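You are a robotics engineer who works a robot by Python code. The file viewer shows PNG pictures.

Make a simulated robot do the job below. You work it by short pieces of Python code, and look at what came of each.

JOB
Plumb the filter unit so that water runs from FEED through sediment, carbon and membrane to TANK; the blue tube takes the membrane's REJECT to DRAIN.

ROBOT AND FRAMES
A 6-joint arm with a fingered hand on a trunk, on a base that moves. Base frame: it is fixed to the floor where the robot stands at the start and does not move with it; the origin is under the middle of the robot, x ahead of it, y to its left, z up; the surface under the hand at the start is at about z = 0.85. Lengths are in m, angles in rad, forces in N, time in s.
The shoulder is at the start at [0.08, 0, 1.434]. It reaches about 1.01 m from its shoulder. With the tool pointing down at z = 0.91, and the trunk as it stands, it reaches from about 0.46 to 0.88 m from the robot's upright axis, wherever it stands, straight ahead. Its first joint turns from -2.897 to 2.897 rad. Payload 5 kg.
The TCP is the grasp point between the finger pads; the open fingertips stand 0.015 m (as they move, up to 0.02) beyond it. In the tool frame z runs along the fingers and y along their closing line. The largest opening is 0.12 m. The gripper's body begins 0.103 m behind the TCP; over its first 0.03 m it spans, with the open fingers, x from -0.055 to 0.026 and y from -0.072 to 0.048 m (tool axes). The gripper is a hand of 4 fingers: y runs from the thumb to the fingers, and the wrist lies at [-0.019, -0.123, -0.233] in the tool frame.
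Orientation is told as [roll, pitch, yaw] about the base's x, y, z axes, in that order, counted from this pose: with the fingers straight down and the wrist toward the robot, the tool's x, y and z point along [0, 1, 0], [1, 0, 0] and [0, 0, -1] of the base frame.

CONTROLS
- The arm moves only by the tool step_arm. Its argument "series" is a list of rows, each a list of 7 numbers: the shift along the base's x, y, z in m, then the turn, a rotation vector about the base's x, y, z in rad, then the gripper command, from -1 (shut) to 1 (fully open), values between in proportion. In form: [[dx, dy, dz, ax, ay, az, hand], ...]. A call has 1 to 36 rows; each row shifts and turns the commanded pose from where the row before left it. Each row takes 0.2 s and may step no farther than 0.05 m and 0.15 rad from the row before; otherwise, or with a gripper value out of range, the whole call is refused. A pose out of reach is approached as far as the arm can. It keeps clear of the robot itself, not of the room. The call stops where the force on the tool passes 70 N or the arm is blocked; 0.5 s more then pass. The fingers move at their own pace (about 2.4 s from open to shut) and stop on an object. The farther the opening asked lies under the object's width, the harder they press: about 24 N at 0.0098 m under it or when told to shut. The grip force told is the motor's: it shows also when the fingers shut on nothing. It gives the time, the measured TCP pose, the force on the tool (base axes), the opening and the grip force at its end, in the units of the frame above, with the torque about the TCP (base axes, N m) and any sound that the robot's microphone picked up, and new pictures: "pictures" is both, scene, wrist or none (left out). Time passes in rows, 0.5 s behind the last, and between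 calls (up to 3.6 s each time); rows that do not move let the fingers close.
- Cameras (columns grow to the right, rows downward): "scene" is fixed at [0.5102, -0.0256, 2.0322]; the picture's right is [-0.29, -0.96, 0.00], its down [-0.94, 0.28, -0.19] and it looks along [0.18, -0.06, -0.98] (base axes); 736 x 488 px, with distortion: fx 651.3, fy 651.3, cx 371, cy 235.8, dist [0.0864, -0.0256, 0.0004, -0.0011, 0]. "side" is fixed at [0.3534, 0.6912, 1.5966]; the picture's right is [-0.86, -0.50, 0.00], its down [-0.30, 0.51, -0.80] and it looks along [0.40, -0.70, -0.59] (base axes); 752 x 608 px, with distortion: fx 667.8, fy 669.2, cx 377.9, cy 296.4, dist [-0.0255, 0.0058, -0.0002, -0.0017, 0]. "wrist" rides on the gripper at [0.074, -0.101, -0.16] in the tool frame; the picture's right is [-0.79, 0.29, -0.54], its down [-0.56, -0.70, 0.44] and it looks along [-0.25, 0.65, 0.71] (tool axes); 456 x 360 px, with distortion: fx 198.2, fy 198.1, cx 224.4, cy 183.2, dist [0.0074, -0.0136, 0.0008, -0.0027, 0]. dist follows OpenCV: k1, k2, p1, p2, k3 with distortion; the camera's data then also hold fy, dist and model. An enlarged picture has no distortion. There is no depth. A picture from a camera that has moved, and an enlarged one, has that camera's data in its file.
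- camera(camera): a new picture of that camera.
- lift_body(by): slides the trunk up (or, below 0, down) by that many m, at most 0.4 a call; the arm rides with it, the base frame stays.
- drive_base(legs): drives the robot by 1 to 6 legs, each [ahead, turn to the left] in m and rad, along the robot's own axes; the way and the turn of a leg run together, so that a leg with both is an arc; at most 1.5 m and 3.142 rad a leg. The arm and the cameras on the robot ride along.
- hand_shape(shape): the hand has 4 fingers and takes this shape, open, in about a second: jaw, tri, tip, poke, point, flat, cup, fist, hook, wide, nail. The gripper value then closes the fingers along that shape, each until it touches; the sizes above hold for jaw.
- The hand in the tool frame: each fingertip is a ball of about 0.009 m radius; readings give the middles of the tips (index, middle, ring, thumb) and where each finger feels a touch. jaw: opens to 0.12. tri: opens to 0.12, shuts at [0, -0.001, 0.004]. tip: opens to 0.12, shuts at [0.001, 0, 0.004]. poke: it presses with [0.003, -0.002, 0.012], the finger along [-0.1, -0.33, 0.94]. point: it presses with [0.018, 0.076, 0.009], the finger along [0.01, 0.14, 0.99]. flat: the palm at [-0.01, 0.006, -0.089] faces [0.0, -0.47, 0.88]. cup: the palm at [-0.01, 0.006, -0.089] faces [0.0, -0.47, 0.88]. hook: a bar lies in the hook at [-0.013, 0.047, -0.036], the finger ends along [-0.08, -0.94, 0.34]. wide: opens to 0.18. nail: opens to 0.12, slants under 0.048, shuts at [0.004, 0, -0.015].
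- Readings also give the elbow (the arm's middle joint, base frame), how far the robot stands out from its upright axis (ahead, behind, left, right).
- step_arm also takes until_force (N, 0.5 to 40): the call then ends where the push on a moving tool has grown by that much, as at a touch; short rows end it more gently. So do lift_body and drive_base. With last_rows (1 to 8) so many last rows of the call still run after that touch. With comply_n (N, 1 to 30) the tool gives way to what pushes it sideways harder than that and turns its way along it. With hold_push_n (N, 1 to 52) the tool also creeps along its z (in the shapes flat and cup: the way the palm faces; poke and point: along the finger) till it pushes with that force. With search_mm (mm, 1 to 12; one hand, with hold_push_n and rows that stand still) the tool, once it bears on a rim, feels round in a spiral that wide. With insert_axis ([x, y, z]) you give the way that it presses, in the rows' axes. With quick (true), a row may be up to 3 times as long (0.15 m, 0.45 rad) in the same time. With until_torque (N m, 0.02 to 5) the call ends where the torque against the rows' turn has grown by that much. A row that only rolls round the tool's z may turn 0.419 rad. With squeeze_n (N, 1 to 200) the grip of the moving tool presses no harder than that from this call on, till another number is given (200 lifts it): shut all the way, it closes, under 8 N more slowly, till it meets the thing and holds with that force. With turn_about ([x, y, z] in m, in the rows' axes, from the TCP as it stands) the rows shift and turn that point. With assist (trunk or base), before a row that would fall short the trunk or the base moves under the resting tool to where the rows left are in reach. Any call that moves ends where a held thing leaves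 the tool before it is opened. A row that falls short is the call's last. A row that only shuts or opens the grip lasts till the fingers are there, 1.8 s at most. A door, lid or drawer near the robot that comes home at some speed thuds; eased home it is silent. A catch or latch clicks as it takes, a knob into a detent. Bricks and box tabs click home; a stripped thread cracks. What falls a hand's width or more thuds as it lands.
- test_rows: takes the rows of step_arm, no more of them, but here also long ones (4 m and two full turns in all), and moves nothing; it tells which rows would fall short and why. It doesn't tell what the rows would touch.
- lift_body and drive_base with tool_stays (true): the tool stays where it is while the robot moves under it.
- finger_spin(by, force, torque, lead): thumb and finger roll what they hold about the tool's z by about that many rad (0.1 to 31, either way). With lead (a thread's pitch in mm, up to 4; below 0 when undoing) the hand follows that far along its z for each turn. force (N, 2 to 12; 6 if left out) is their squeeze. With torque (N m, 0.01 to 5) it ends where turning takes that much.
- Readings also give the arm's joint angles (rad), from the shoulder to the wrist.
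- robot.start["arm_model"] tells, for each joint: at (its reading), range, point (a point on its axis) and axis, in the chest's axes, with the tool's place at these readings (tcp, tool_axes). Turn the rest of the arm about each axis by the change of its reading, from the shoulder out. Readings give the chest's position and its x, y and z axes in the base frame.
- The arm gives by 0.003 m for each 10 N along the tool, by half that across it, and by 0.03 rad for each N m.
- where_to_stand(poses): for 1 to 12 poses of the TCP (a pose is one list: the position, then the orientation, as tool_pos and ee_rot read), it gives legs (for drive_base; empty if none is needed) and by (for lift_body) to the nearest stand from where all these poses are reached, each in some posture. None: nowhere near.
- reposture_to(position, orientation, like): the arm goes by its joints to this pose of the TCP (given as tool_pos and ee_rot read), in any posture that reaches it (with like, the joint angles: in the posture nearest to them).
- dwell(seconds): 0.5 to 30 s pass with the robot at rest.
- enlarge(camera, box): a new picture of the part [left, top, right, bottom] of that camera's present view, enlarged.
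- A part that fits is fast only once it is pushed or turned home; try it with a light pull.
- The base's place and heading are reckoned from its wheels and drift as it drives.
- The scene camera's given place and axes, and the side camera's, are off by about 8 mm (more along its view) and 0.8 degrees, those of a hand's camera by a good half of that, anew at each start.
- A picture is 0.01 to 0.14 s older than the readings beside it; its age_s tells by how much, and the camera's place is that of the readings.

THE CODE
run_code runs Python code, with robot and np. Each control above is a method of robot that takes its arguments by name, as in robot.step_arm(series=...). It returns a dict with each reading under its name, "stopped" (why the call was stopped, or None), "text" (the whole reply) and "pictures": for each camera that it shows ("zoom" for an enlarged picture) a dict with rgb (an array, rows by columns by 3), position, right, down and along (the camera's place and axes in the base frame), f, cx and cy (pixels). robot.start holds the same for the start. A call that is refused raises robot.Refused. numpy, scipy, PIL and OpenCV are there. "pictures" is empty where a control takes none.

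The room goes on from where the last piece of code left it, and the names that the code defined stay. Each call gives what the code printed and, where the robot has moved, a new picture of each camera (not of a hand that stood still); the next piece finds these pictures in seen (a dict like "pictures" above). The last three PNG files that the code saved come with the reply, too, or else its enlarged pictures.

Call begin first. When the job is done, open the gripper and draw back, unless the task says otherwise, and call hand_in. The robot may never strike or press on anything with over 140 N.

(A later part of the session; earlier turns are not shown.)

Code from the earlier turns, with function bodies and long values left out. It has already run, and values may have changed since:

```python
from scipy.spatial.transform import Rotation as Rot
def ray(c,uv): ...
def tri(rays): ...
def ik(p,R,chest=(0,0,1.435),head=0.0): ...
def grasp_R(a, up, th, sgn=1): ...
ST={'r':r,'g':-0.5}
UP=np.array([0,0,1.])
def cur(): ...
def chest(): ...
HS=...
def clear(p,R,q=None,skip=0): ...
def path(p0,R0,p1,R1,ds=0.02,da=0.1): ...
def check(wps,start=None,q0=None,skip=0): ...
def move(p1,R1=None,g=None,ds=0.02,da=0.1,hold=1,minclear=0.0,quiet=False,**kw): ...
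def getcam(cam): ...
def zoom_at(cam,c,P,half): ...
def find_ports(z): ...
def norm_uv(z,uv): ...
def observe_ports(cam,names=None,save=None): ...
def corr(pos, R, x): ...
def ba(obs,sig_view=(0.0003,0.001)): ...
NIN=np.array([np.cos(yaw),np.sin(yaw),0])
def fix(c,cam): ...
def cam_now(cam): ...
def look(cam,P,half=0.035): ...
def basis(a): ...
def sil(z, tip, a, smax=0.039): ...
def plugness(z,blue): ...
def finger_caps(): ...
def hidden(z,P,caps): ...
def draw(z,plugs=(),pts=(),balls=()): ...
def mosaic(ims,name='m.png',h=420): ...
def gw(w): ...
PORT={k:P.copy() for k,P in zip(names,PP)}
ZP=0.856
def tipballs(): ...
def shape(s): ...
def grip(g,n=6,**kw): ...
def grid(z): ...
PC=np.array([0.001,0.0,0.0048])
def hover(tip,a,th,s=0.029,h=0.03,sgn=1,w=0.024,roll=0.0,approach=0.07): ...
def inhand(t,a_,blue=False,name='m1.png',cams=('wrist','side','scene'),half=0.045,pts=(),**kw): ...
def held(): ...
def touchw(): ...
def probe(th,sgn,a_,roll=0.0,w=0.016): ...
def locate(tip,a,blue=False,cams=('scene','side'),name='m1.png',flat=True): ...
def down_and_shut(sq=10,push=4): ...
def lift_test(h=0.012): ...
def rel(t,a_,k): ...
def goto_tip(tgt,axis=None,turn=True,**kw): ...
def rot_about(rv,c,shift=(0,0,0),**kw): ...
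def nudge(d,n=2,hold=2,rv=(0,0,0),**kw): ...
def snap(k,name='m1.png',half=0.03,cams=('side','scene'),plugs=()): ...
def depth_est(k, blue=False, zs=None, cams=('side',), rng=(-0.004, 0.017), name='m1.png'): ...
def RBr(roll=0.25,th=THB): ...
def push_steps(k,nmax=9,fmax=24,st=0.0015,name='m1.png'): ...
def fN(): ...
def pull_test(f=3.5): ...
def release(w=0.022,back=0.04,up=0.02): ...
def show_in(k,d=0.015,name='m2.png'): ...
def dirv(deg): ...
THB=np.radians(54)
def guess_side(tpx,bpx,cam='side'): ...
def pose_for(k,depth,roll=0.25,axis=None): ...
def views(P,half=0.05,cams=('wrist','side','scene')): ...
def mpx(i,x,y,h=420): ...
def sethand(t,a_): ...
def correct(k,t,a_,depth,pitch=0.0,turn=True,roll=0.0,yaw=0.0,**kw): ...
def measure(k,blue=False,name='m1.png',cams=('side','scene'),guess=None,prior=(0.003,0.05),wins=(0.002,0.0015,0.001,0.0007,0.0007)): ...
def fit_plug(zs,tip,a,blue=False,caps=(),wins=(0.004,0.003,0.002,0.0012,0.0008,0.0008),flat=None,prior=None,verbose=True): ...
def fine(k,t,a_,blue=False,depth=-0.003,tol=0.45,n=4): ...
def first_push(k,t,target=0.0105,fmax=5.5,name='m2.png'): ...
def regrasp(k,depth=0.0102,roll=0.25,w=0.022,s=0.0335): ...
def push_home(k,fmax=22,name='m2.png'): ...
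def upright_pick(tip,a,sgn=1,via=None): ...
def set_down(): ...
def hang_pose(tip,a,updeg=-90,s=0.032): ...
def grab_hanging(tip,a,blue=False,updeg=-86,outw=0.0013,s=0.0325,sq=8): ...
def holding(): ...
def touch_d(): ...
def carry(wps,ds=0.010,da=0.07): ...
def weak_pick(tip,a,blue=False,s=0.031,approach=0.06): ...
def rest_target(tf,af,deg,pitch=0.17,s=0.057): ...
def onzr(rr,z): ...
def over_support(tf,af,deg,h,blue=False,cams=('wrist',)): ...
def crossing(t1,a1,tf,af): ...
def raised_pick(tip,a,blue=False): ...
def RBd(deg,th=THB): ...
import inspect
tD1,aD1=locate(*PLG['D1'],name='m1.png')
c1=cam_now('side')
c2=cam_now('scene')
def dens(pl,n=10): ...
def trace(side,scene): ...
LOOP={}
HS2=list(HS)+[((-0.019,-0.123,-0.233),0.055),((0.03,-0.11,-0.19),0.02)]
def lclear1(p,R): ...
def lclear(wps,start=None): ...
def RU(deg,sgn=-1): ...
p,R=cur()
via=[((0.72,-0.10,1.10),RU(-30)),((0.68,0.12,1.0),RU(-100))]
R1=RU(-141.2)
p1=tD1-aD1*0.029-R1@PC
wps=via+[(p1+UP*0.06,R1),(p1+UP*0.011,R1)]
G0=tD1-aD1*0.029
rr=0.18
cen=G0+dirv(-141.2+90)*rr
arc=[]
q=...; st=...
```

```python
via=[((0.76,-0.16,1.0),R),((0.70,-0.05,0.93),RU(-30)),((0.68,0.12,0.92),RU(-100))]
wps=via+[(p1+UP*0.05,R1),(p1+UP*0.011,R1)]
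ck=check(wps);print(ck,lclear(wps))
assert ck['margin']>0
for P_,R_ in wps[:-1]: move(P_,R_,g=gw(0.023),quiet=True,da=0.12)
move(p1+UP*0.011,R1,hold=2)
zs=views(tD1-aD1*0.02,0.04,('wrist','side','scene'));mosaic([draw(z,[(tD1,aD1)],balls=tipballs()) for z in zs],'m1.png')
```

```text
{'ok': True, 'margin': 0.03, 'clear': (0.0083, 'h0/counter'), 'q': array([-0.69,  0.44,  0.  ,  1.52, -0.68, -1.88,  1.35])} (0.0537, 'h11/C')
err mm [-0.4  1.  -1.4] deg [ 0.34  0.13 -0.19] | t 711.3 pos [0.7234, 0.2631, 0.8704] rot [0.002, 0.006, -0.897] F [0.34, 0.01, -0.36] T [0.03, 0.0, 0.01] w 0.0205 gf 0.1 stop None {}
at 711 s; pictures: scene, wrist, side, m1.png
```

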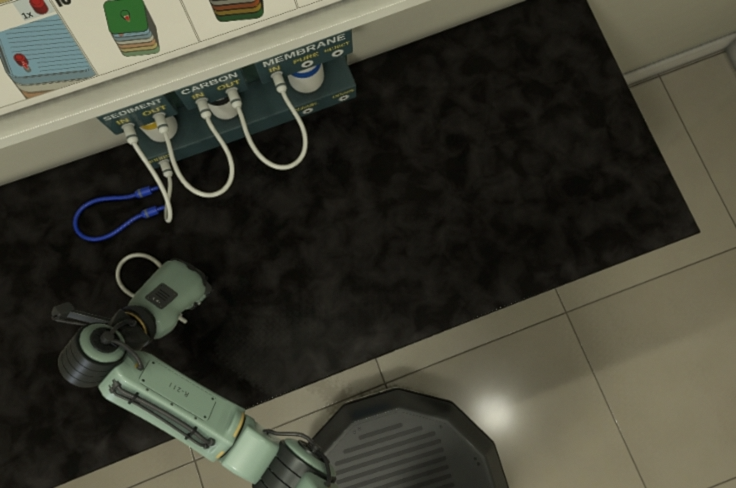

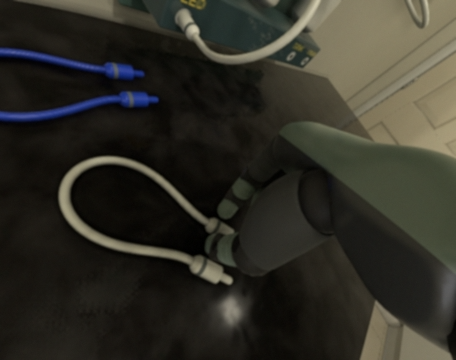

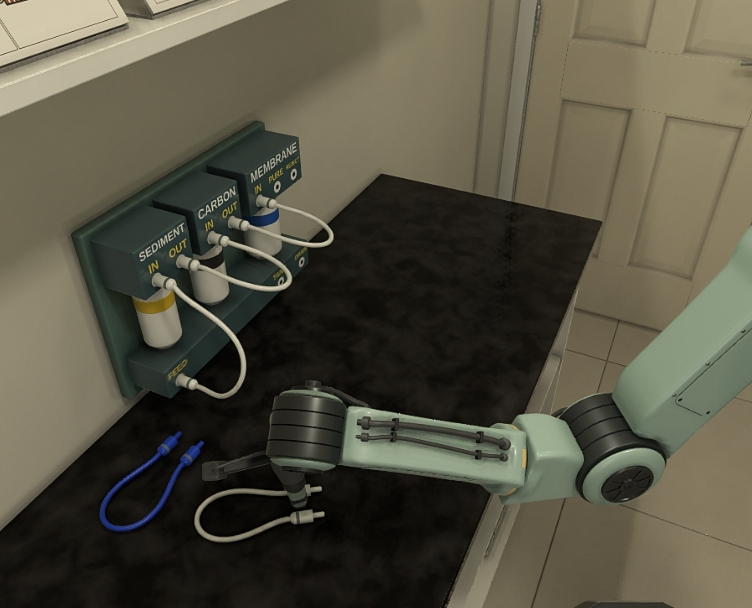

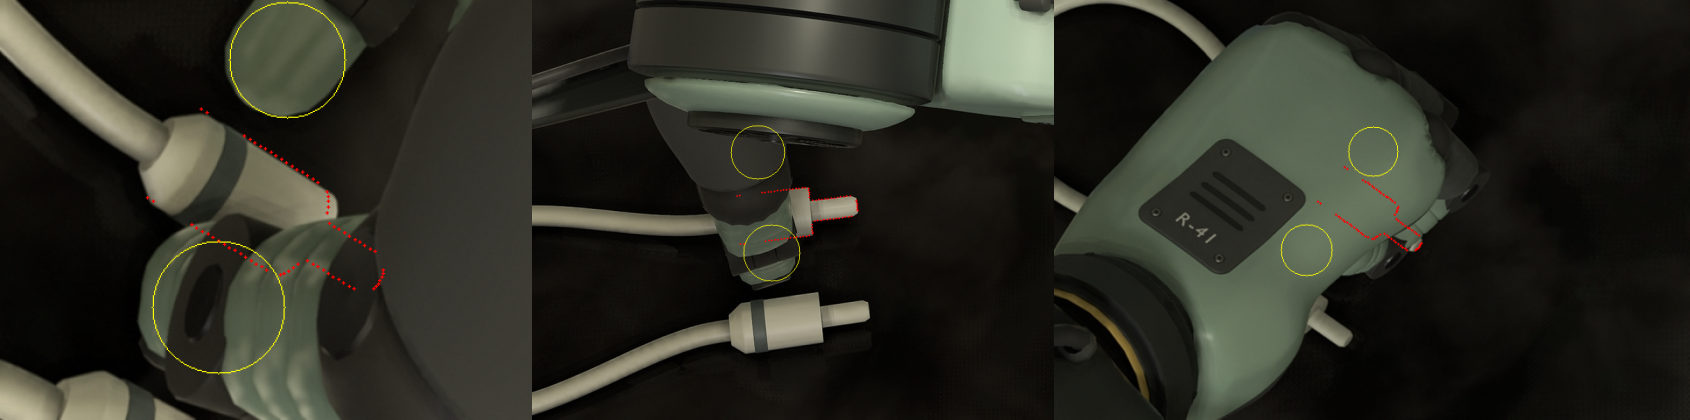

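```python
down_and_shut(sq=10,push=4);lift_test(0.02);print(holding())
```

```text
down: pinch [0.7259 0.2649 0.8614] [[0.7428, 0.2502, 0.8499], None, None, None] True
t 716.5 pos [0.724, 0.2646, 0.8667] rot [0.008, 0.001, -0.897] F [0.28, -0.67, 3.9] T [-0.02, -0.05, 0.0] w 0.0053 gf 10.4 stop None {'touch': [[0.0021, 0.0092, 0.0095], None, None, [0.0, -0.0063, 0.0061]]}
pinch [0.7248 0.2653 0.8619] [[0.7314, 0.2588, 0.8572], None, None, [0.7201, 0.2696, 0.8606]]
t 719.4 pos [0.7244, 0.2639, 0.8847] rot [0.006, 0.003, -0.897] F [-0.05, -0.36, 0.12] T [0.0, -0.02, 0.0] w 0.0048 gf 9.8 stop None {'touch': [[0.0021, 0.0071, 0.0084], None, None, [0.0002, -0.0067, 0.0059]]}
pinch [0.7252 0.2646 0.8799] [[0.7305, 0.2597, 0.8763], None, None, [0.7204, 0.2693, 0.8788]]
True
at 719 s; pictures: scene, wrist, side
```

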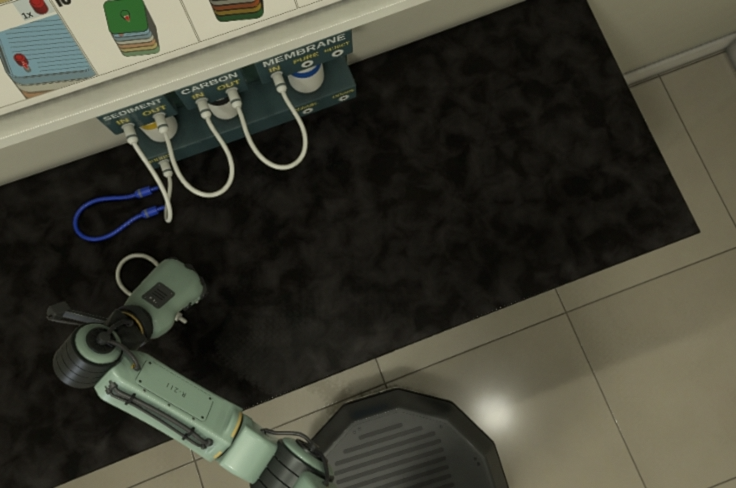

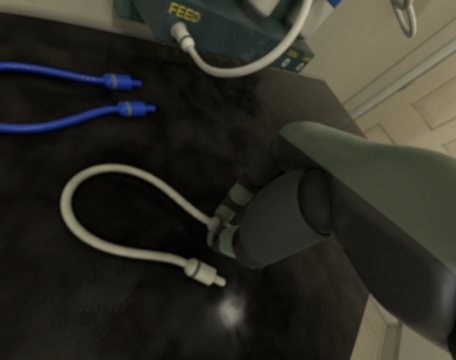

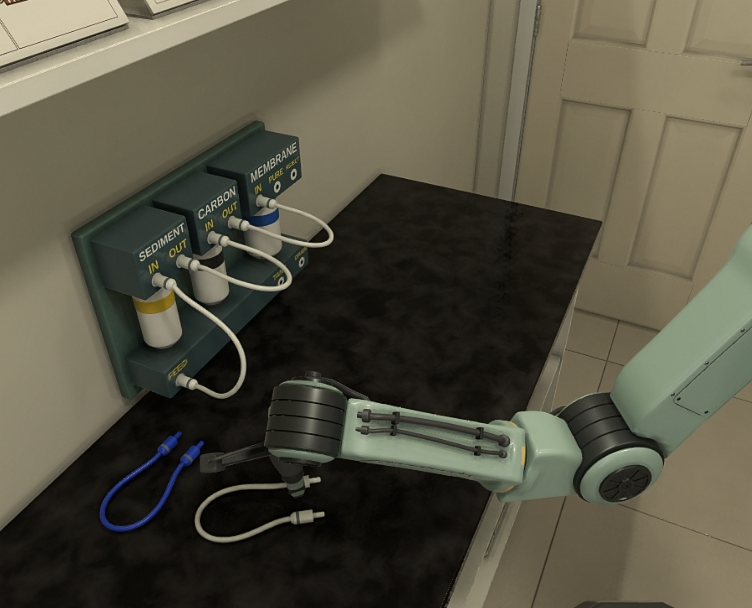

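```python
print(carry(arc[:5],ds=0.012,da=0.07))
```

```text
{'ok': True, 'margin': 0.12, 'clear': (0.0213, 'h0/counter'), 'q': array([-0.07, -0.03,  0.  ,  2.19,  0.11, -1.53, -0.15])}
t 725.6 pos [0.662, 0.0773, 0.8826] rot [-0.002, -0.002, 0.263] F [0.18, -0.15, -0.25] T [-0.01, 0.03, 0.0] w 0.0048 gf 10.1 stop None {'touch': [[0.0018, 0.0064, 0.0086], None, None, [0.0003, -0.0073, 0.0063]]}
True
at 726 s; pictures: scene, wrist, side
```

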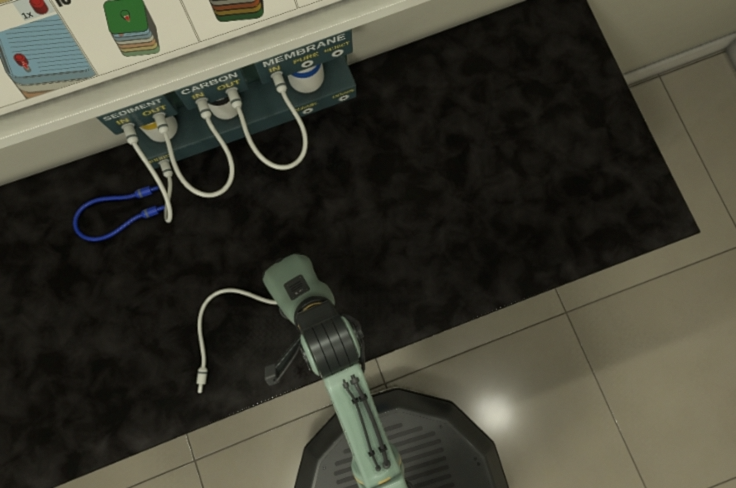

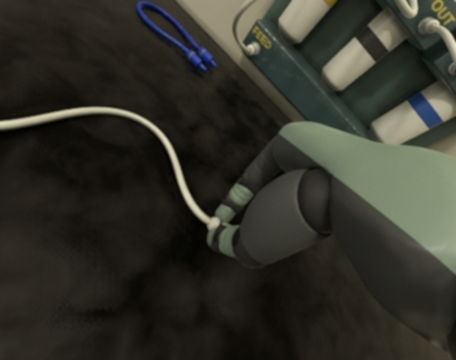

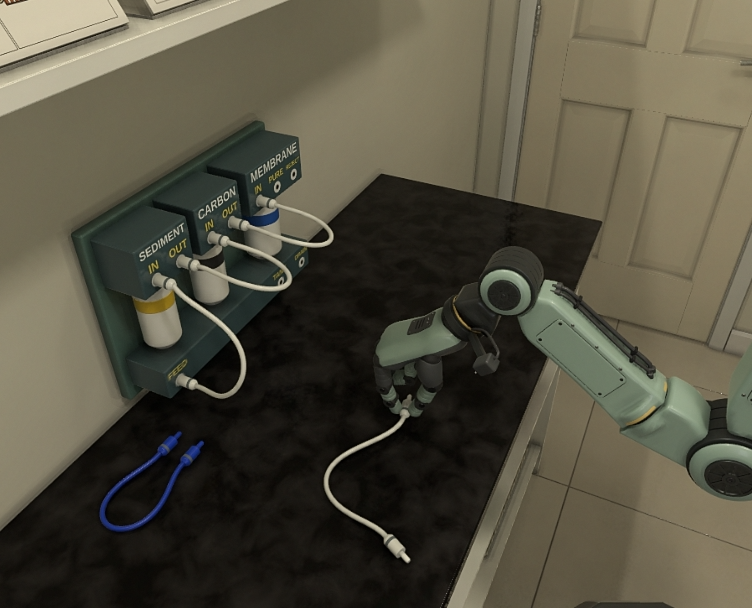

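```python
print(carry(arc[5:],ds=0.012,da=0.07))
```

```text
{'ok': True, 'margin': 0.14, 'clear': (0.0199, 'h0/counter'), 'q': array([ 0.27,  0.89,  0.  ,  0.73,  0.62, -1.81, -1.81])}
t 733.5 pos [0.8498, -0.0576, 0.8851] rot [0.001, -0.002, 1.638] F [0.41, -0.07, -0.28] T [0.02, -0.01, -0.02] w 0.0048 gf 9.6 stop None {'touch': [[0.0018, 0.0067, 0.0075], None, None, [0.0007, -0.0072, 0.0059]]}
True
at 734 s; pictures: scene, wrist, side
```

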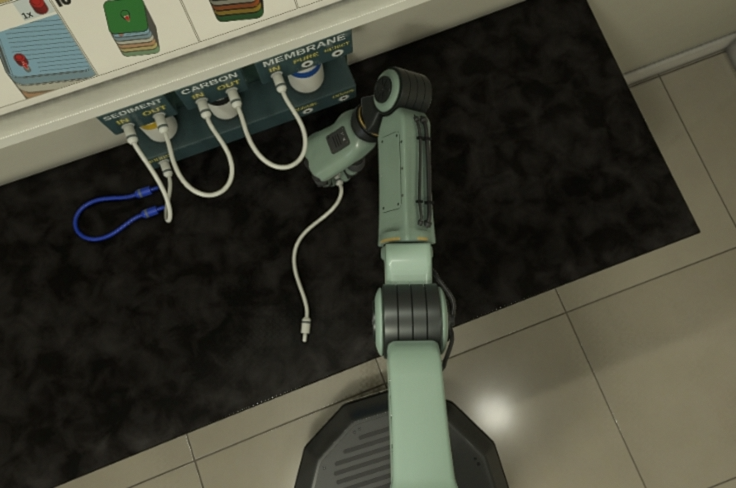

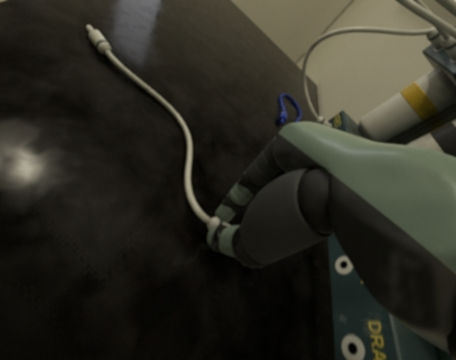

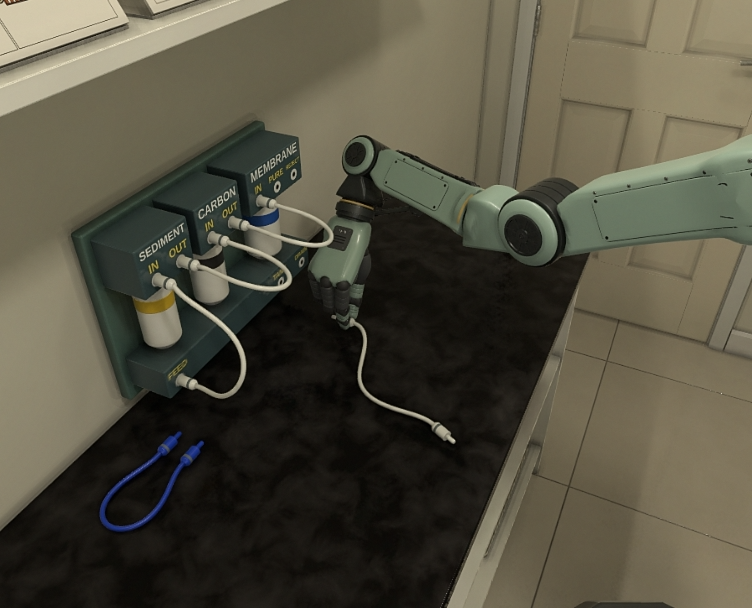

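```python
p,R=cur();print(carry([(p+np.array([0.025,0,-0.003]),R),(p+np.array([-0.005,0.005,-0.005]),R)],ds=0.008))
p,R=set_down();G=p+R@PC
wps=[((0.80,-0.16,0.97),RBd(4))];print(check(wps),lclear(wps));move(*wps[0],quiet=True)
a0=dirv(4);t0=G+a0*0.029;t0[2]=ZP
tD1,aD1=locate(t0,a0)
```

```text
{'ok': True, 'margin': 0.19, 'clear': (0.0167, 'h0/counter'), 'q': array([ 0.27,  0.87,  0.  ,  0.76,  0.63, -1.81, -1.8 ])}
t 736.4 pos [0.8452, -0.0522, 0.8793] rot [0.001, -0.002, 1.638] F [-0.3, 0.13, -0.19] T [0.01, 0.03, -0.02] w 0.0048 gf 10.0 stop None {'touch': [[0.0018, 0.0066, 0.0076], None, None, [0.0009, -0.0074, 0.006]]}
True
t 738.6 pos [0.844, -0.0527, 0.8673] rot [0.001, -0.002, 1.638] F [0.3, 0.5, 0.2] T [0.0, 0.01, -0.01] w 0.0048 gf 10.3 stop stopped in row 6: the force on the tool changed by as much as was asked; the commanded pose now lies on the row's line, as far along as the tool got {'touch': [[0.0011, 0.0069, 0.0075], None, None, [0.0014, -0.0071, 0.0056]], 'stopped in row 6': "the force on the tool changed by as much as was asked; the commanded pose now lies on the row's line, as far along as the tool got"}
{'ok': True, 'margin': 0.07, 'clear': (0.0679, 'h0/counter'), 'q': array([ 0.63,  0.38,  0.  ,  1.66,  1.08, -1.68, -2.26])} (0.0253, 'h13/B')
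fit n [12, 7] med mm 0.3 inl 0.68
plug [ 0.8732 -0.0596  0.856 ] [ 0.9684 -0.2493  0.    ] dir -14.4
at 745 s; pictures: scene, wrist, side, m1.png
```

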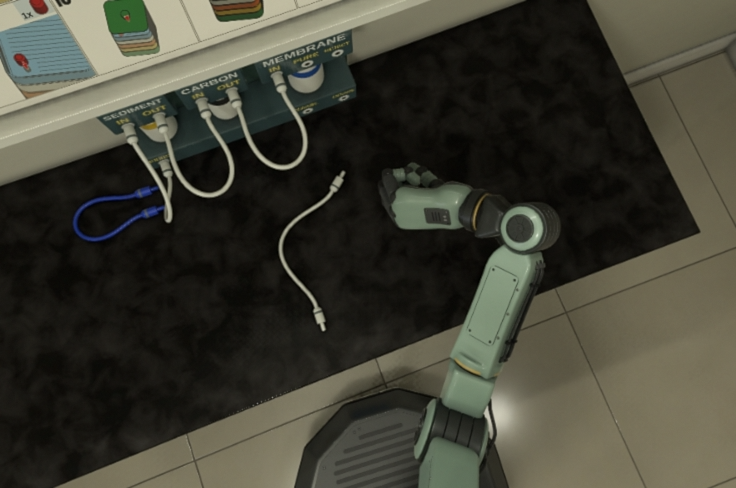

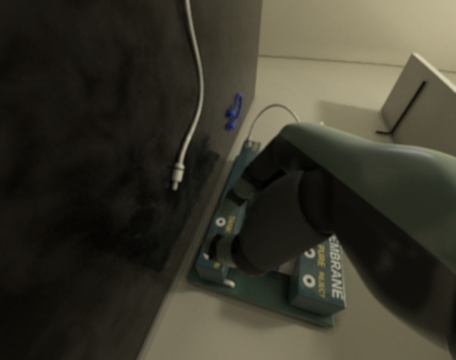

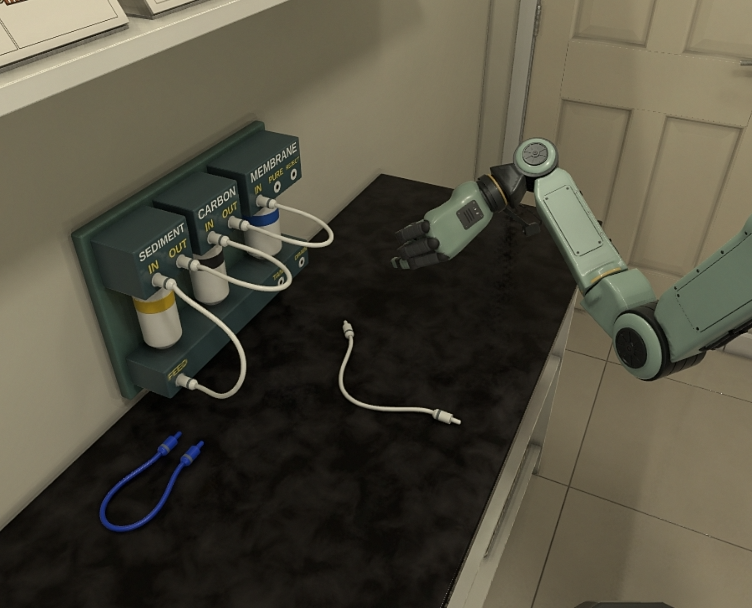

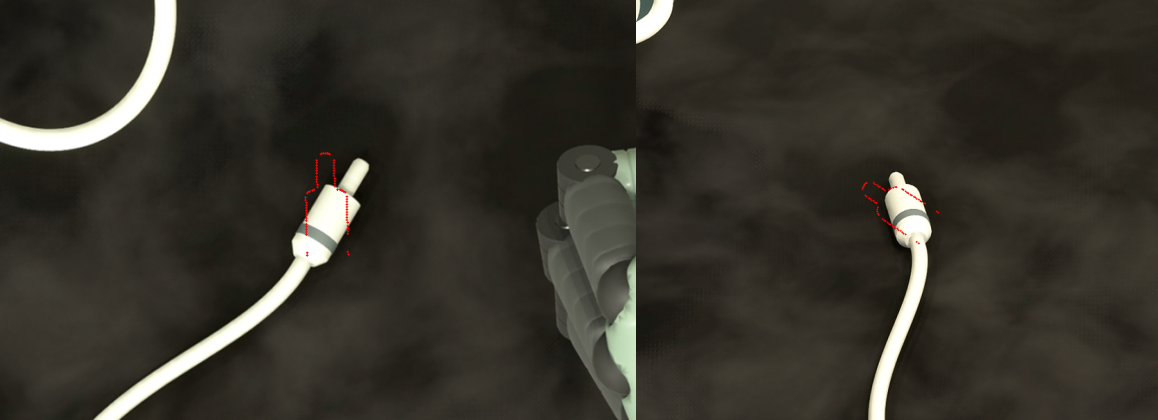

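```python
t0=onzr(mpx(0,364,160),ZP);b0=onzr(mpx(0,304,262),ZP);a0=(t0-b0)/np.linalg.norm(t0-b0)
tD1,aD1=locate(t0,a0)
Rg=grasp_R(aD1,UP,THB,-1);pg=tD1-aD1*0.031-Rg@PC
Rt=RBr(0.25);wps=[(pg+UP*0.06,Rg),(pg+UP*0.006,Rg),(pg+UP*0.03,Rg),(PORT['TANK']-NIN*0.06,Rt)]
print(check(wps,skip=2),lclear(wps))
```

```text
fit n [75, 61] med mm 0.07 inl 1.0
plug [ 0.8668 -0.0725  0.856 ] [ 0.6913 -0.7226  0.0002] dir -46.3
{'ok': True, 'margin': 0.43, 'clear': (0.0144, 'h2/counter'), 'q': array([ 0.39,  0.54,  0.  ,  1.19,  1.17, -1.4 , -2.25])} (0.0476, 'h12/B')
at 745 s; pictures: m1.png
```

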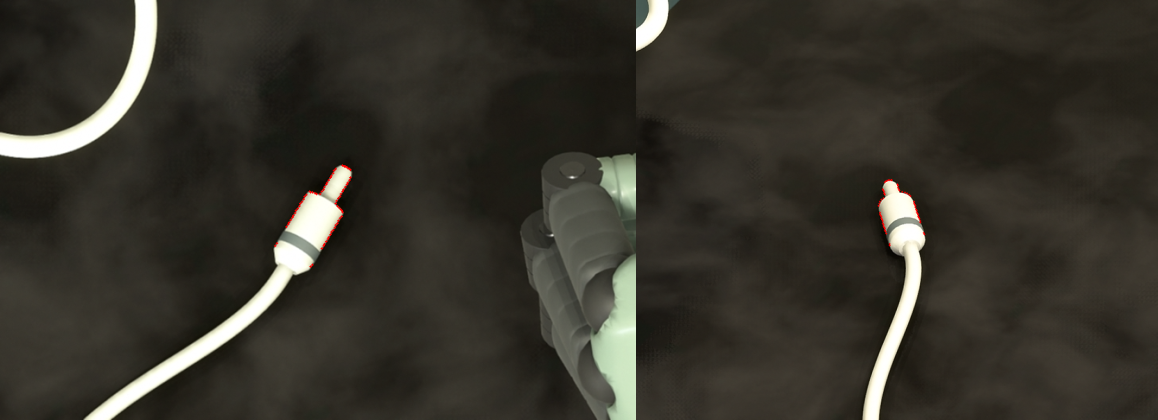

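```python
t,a_=weak_pick(tD1,aD1);print(holding() and touch_d())
```

```text
down: pinch [ 0.8454 -0.0484  0.8592] [[0.8661, -0.0385, 0.851], None, None, [0.8323, -0.0706, 0.8495]] True
t 752.9 pos [0.8432, -0.0466, 0.8638] rot [-0.944, -0.032, 0.761] F [0.95, 1.17, 4.17] T [0.04, -0.1, 0.0] w 0.0069 gf 10.0 stop None {'touch': [[0.0031, 0.011, 0.009], None, None, [0.0014, -0.0077, 0.0053]]}
pinch [ 0.8456 -0.0489  0.8602] [[0.8551, -0.0428, 0.8564], None, None, [0.8401, -0.0543, 0.8593]]
t 755.0 pos [0.8429, -0.0468, 0.8737] rot [-0.944, -0.032, 0.761] F [-0.06, 0.09, -0.31] T [-0.01, 0.01, 0.01] w 0.0063 gf 4.5 stop None {'touch': [[0.0021, 0.0067, 0.0059], None, None, [0.0015, -0.0071, 0.0047]]}
pinch [ 0.8453 -0.0491  0.8701] [[0.8503, -0.0446, 0.8688], None, None, [0.8399, -0.0537, 0.8695]]
holding True
fit n [0, 55] med mm 0.04 inl 1.0
tip [ 0.868  -0.0724  0.8664] axis [ 0.687  -0.7266 -0.0037] | tool: s mm 32.6 off mm [2.9 0.4 2.1] tilt 125.7 side -0.2
4.6
at 755 s; pictures: scene, wrist, side, m3.png
```

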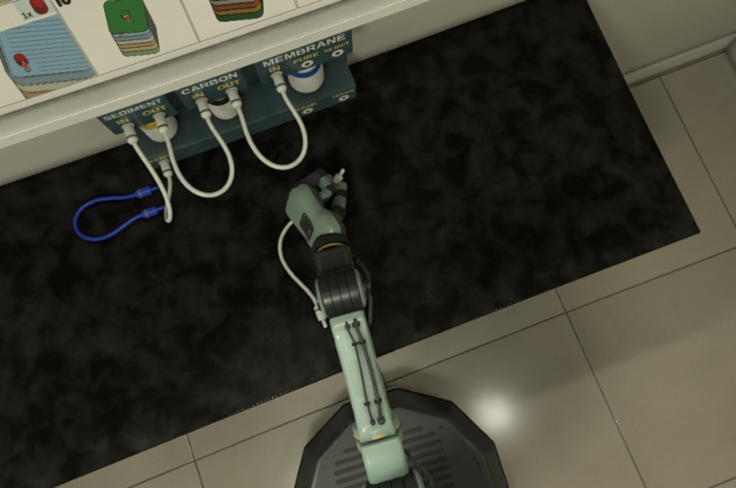

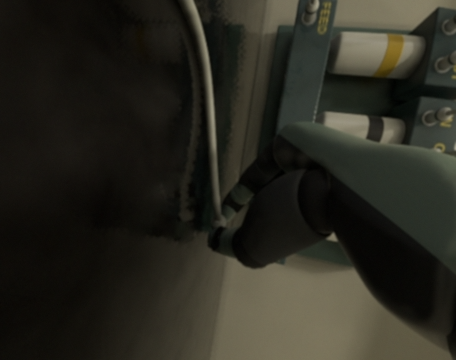

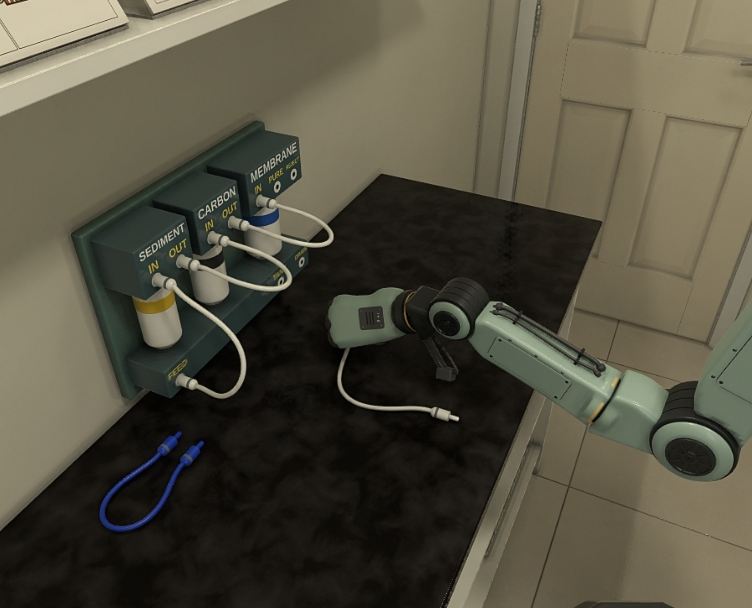

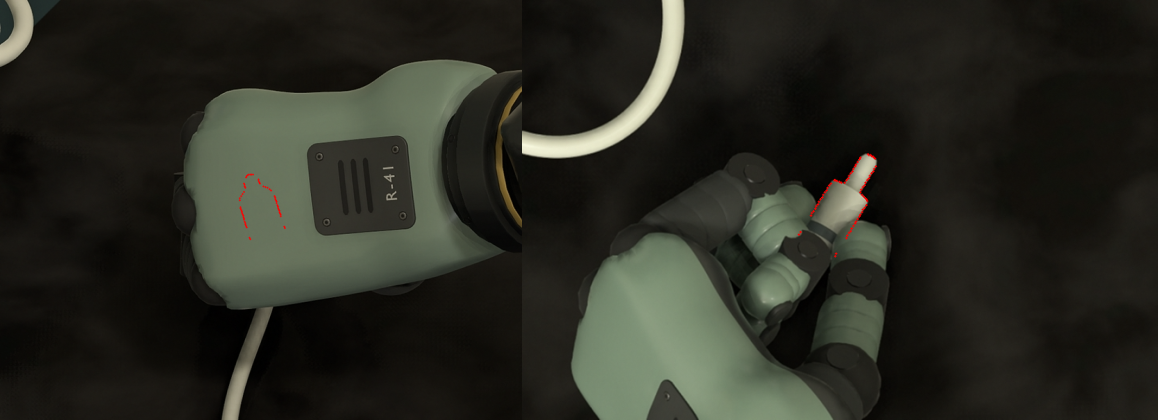

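```python
k='TANK';p,R=cur();c_,al_=ST['hand']
Pl,Rl=pose_for(k,-0.055,roll=0.03);Pl[2]=p[2]+0.003
print(Pl,lclear([(Pl,Rl)]))
ok=carry([(Pl,Rl)],ds=0.008,da=0.06);print(ok,holding() and touch_d())
if ok: t,a_=inhand(*held(),cams=('side','scene'),prior=(0.003,0.15))
```

```text
[ 0.8838 -0.046   0.8767] (0.0939, 'h13/B')
{'ok': True, 'margin': 0.62, 'clear': (0.012, 'h1/counter'), 'q': array([ 0.37,  0.39,  0.  ,  1.35,  1.04, -1.33, -2.39])}
t 758.5 pos [0.8832, -0.0448, 0.8762] rot [-0.947, -0.022, 1.658] F [0.13, 0.13, -0.56] T [-0.01, 0.03, 0.03] w 0.0063 gf 4.5 stop None {'touch': [[0.0018, 0.0073, 0.0062], None, None, [0.0023, -0.0073, 0.0046]]}
True 4.8
fit n [42, 50] med mm 0.06 inl 0.99
tip [ 0.9192 -0.0419  0.8675] axis [0.9967 0.0802 0.0113] | tool: s mm 32.7 off mm [ 4.4 -0.2  3.2] tilt 126.4 side -0.4
at 759 s; pictures: scene, wrist, side, m1.png
```

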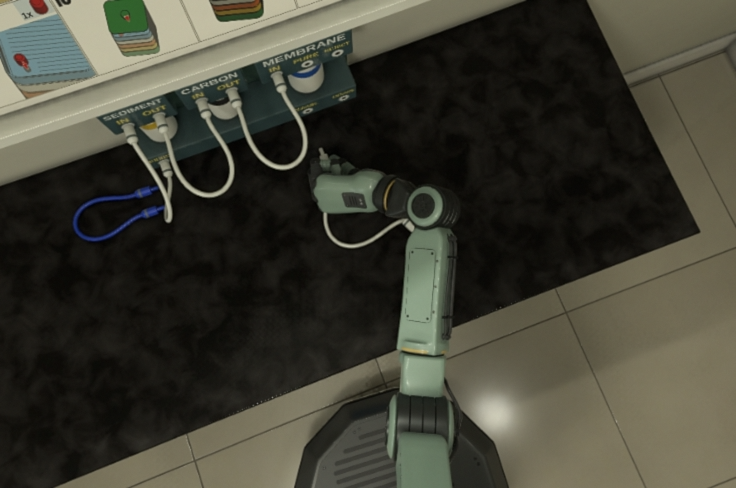

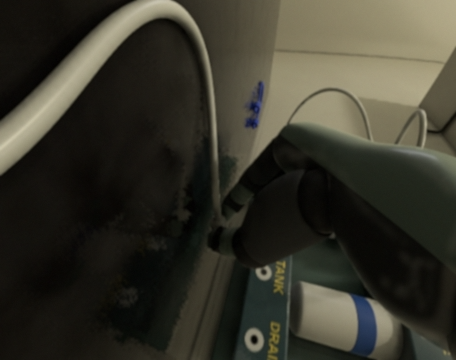

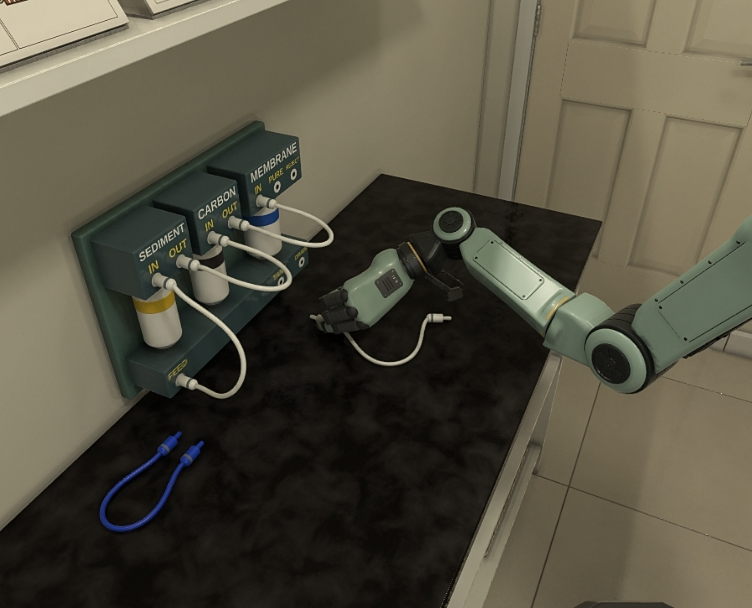

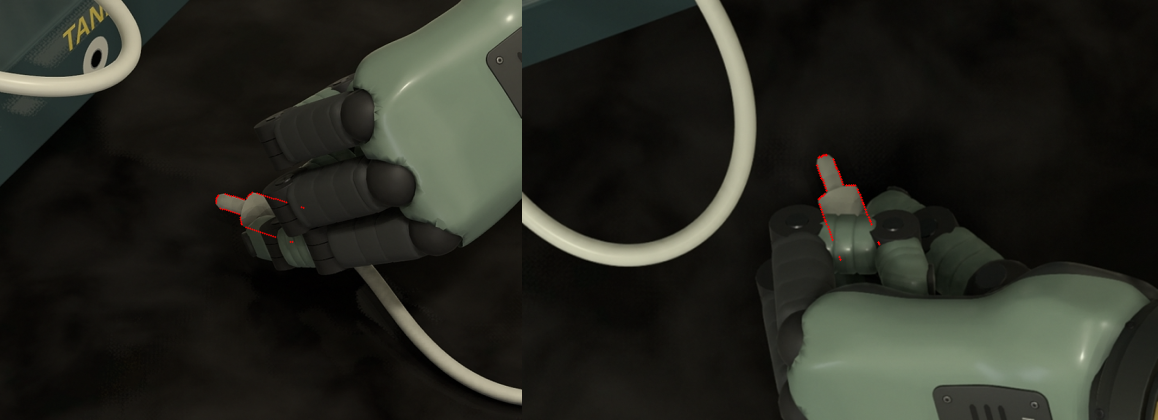

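```python
P2,R2=pose_for(k,-0.025,roll=0.10)
ok=carry([(P2-NIN*0.02,R2),(P2,R2)],ds=0.008);print(ok,holding() and touch_d())
if ok: t,a_=measure(k,prior=(0.004,0.1),wins=(0.003,0.002,0.0015,0.001,0.0007))
```

```text
{'ok': True, 'margin': 0.6, 'clear': (0.0323, 'h1/counter'), 'q': array([ 0.36,  0.5 ,  0.  ,  1.32,  1.07, -1.38, -2.27])}
t 761.7 pos [0.9114, -0.0452, 0.9335] rot [-0.94, -0.094, 1.663] F [0.44, -0.18, -0.01] T [-0.04, 0.02, -0.04] w 0.0062 gf 4.7 stop None {'touch': [[0.0019, 0.0072, 0.0055], None, None, [0.0013, -0.0072, 0.0053]]}
True 4.5
fit n [46, 40] med mm 0.02 inl 1.0
{'depth': -26.3, 'left': -1.0, 'up': 2.2, 'yaw': -0.5, 'pitch': 1.5} gf 4.7 w 0.0062
at 762 s; pictures: scene, wrist, side, m1.png
```

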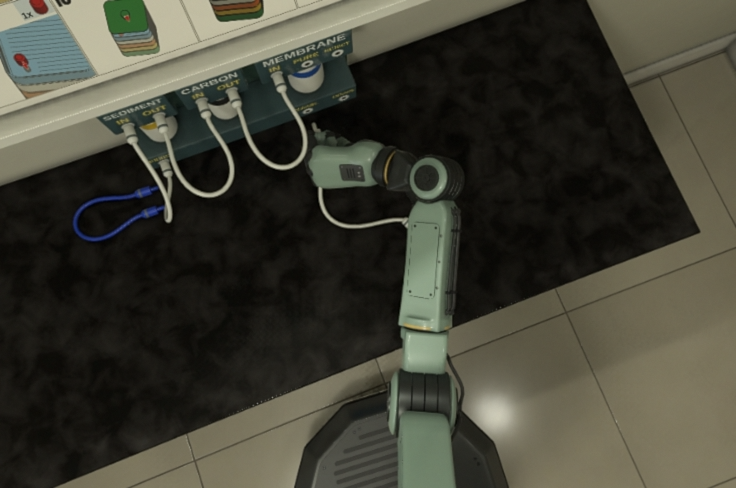

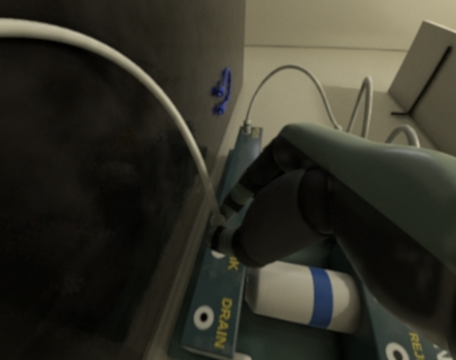

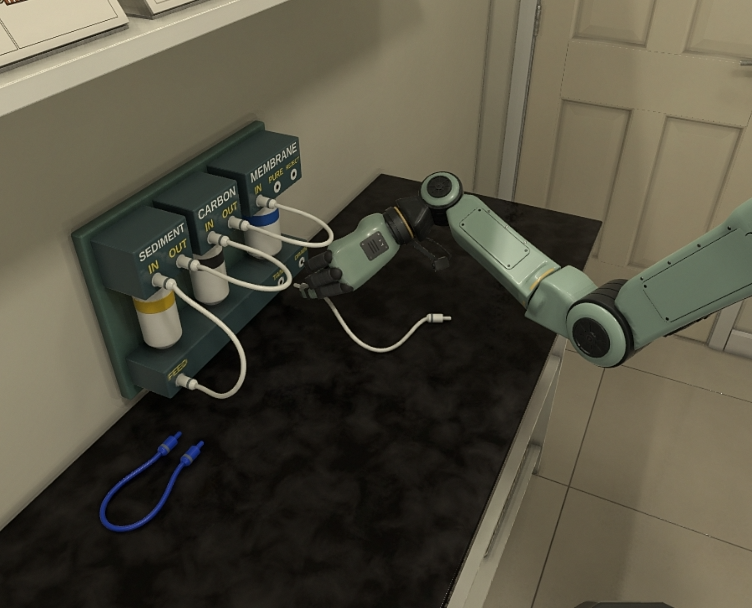

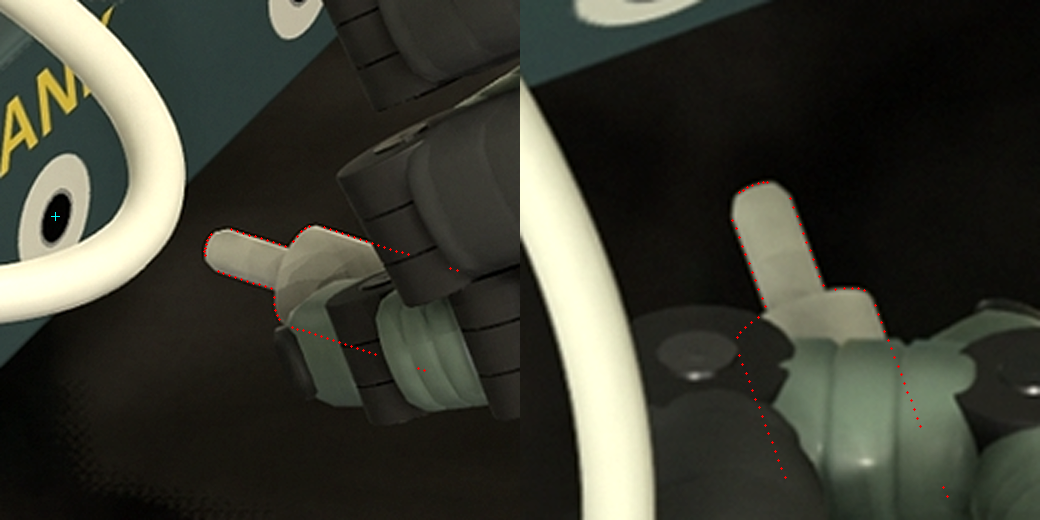

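```python
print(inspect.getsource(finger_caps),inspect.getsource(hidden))
g_=correct(k,t,a_,-0.022,pitch=0.02)
t,a_=measure(k,guess=g_,prior=(0.002,0.05))
```

```text
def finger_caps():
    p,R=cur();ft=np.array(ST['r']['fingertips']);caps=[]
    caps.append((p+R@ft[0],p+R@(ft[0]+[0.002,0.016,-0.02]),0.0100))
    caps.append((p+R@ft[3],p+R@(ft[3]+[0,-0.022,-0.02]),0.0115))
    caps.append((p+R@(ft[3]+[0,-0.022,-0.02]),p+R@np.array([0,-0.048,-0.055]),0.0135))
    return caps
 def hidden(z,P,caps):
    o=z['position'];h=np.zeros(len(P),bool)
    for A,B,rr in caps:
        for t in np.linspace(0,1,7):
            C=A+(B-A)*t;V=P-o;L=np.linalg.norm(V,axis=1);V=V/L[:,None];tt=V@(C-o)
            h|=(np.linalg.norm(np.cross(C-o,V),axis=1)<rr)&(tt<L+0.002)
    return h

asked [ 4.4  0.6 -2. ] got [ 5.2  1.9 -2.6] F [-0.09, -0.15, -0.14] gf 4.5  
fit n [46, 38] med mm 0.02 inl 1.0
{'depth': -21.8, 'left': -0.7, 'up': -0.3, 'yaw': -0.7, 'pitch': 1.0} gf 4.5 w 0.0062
at 763 s; pictures: scene, wrist, side, m1.png
```

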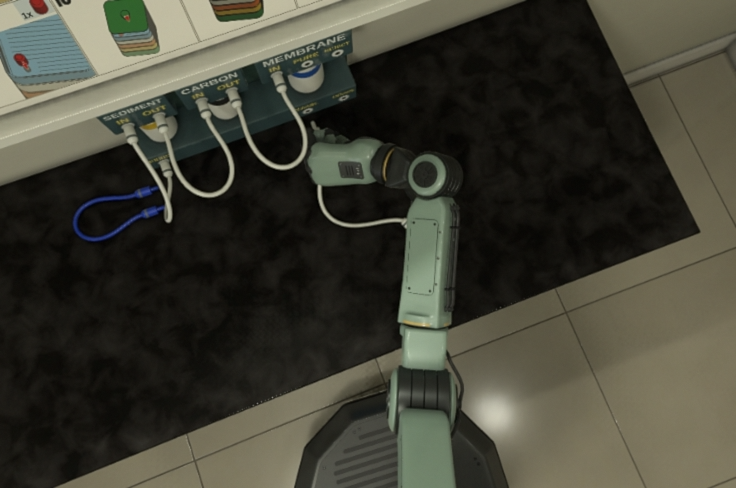

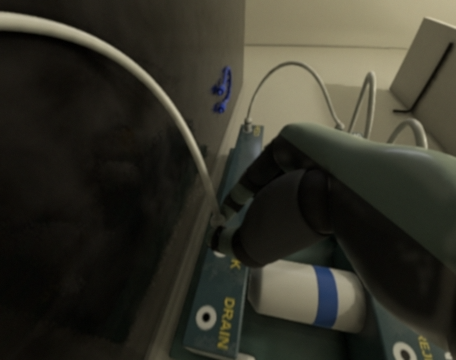

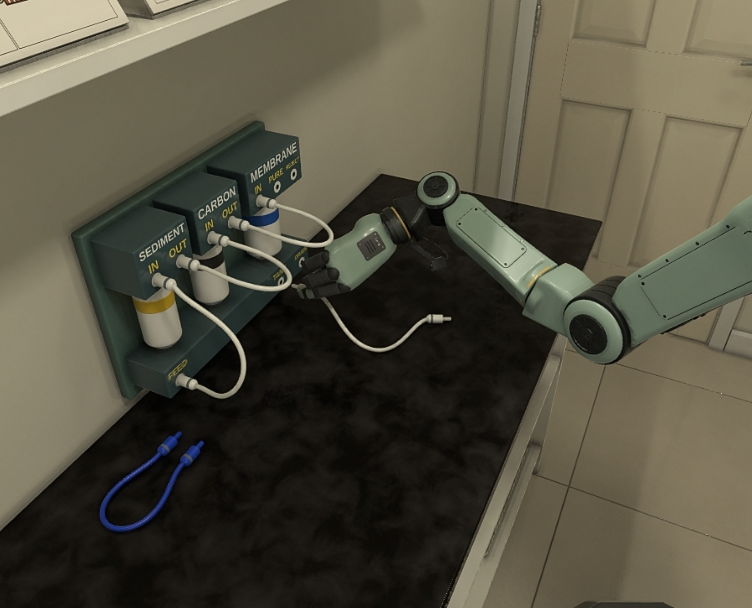

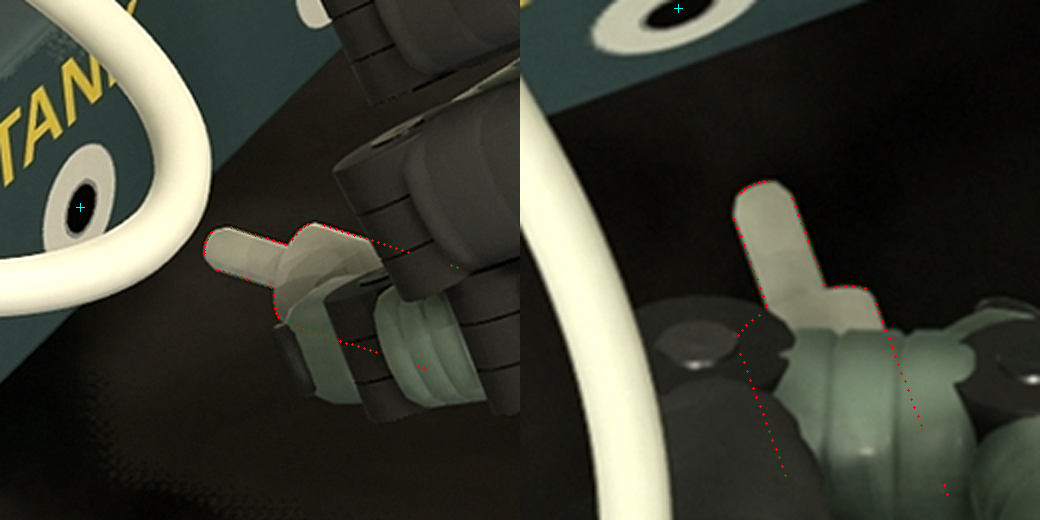

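```python
pl=dens([(50,5),(95,45),(140,85),(170,125),(182,165),(172,210),(140,248),(90,275),(40,286),(0,287)],1)
z0=ST['zs'][0];OCC=[]
pts=[mpx(0,x,y,520) for x,y in pl];pts=[o+v*0.8 for o,v in pts];rad=35/z0['f']*0.8
for i in range(len(pts)-1): OCC.append((pts[i],pts[i+1],rad))
_fc=finger_caps
def finger_caps(): return _fc()+OCC
g_=correct(k,t,a_,-0.0035,turn=False)
t,a_=measure(k,guess=g_,prior=(0.0015,0.02))
```

```text
asked [18.3  0.7  0.3] got [18.7  0.8  0. ] F [-0.26, -0.24, -0.39] gf 4.3  
fit n [20, 36] med mm 0.07 inl 0.93
{'depth': -3.0, 'left': 0.8, 'up': 0.0, 'yaw': -0.4, 'pitch': 1.1} gf 4.3 w 0.0062
at 764 s; pictures: scene, wrist, side, m1.png
```

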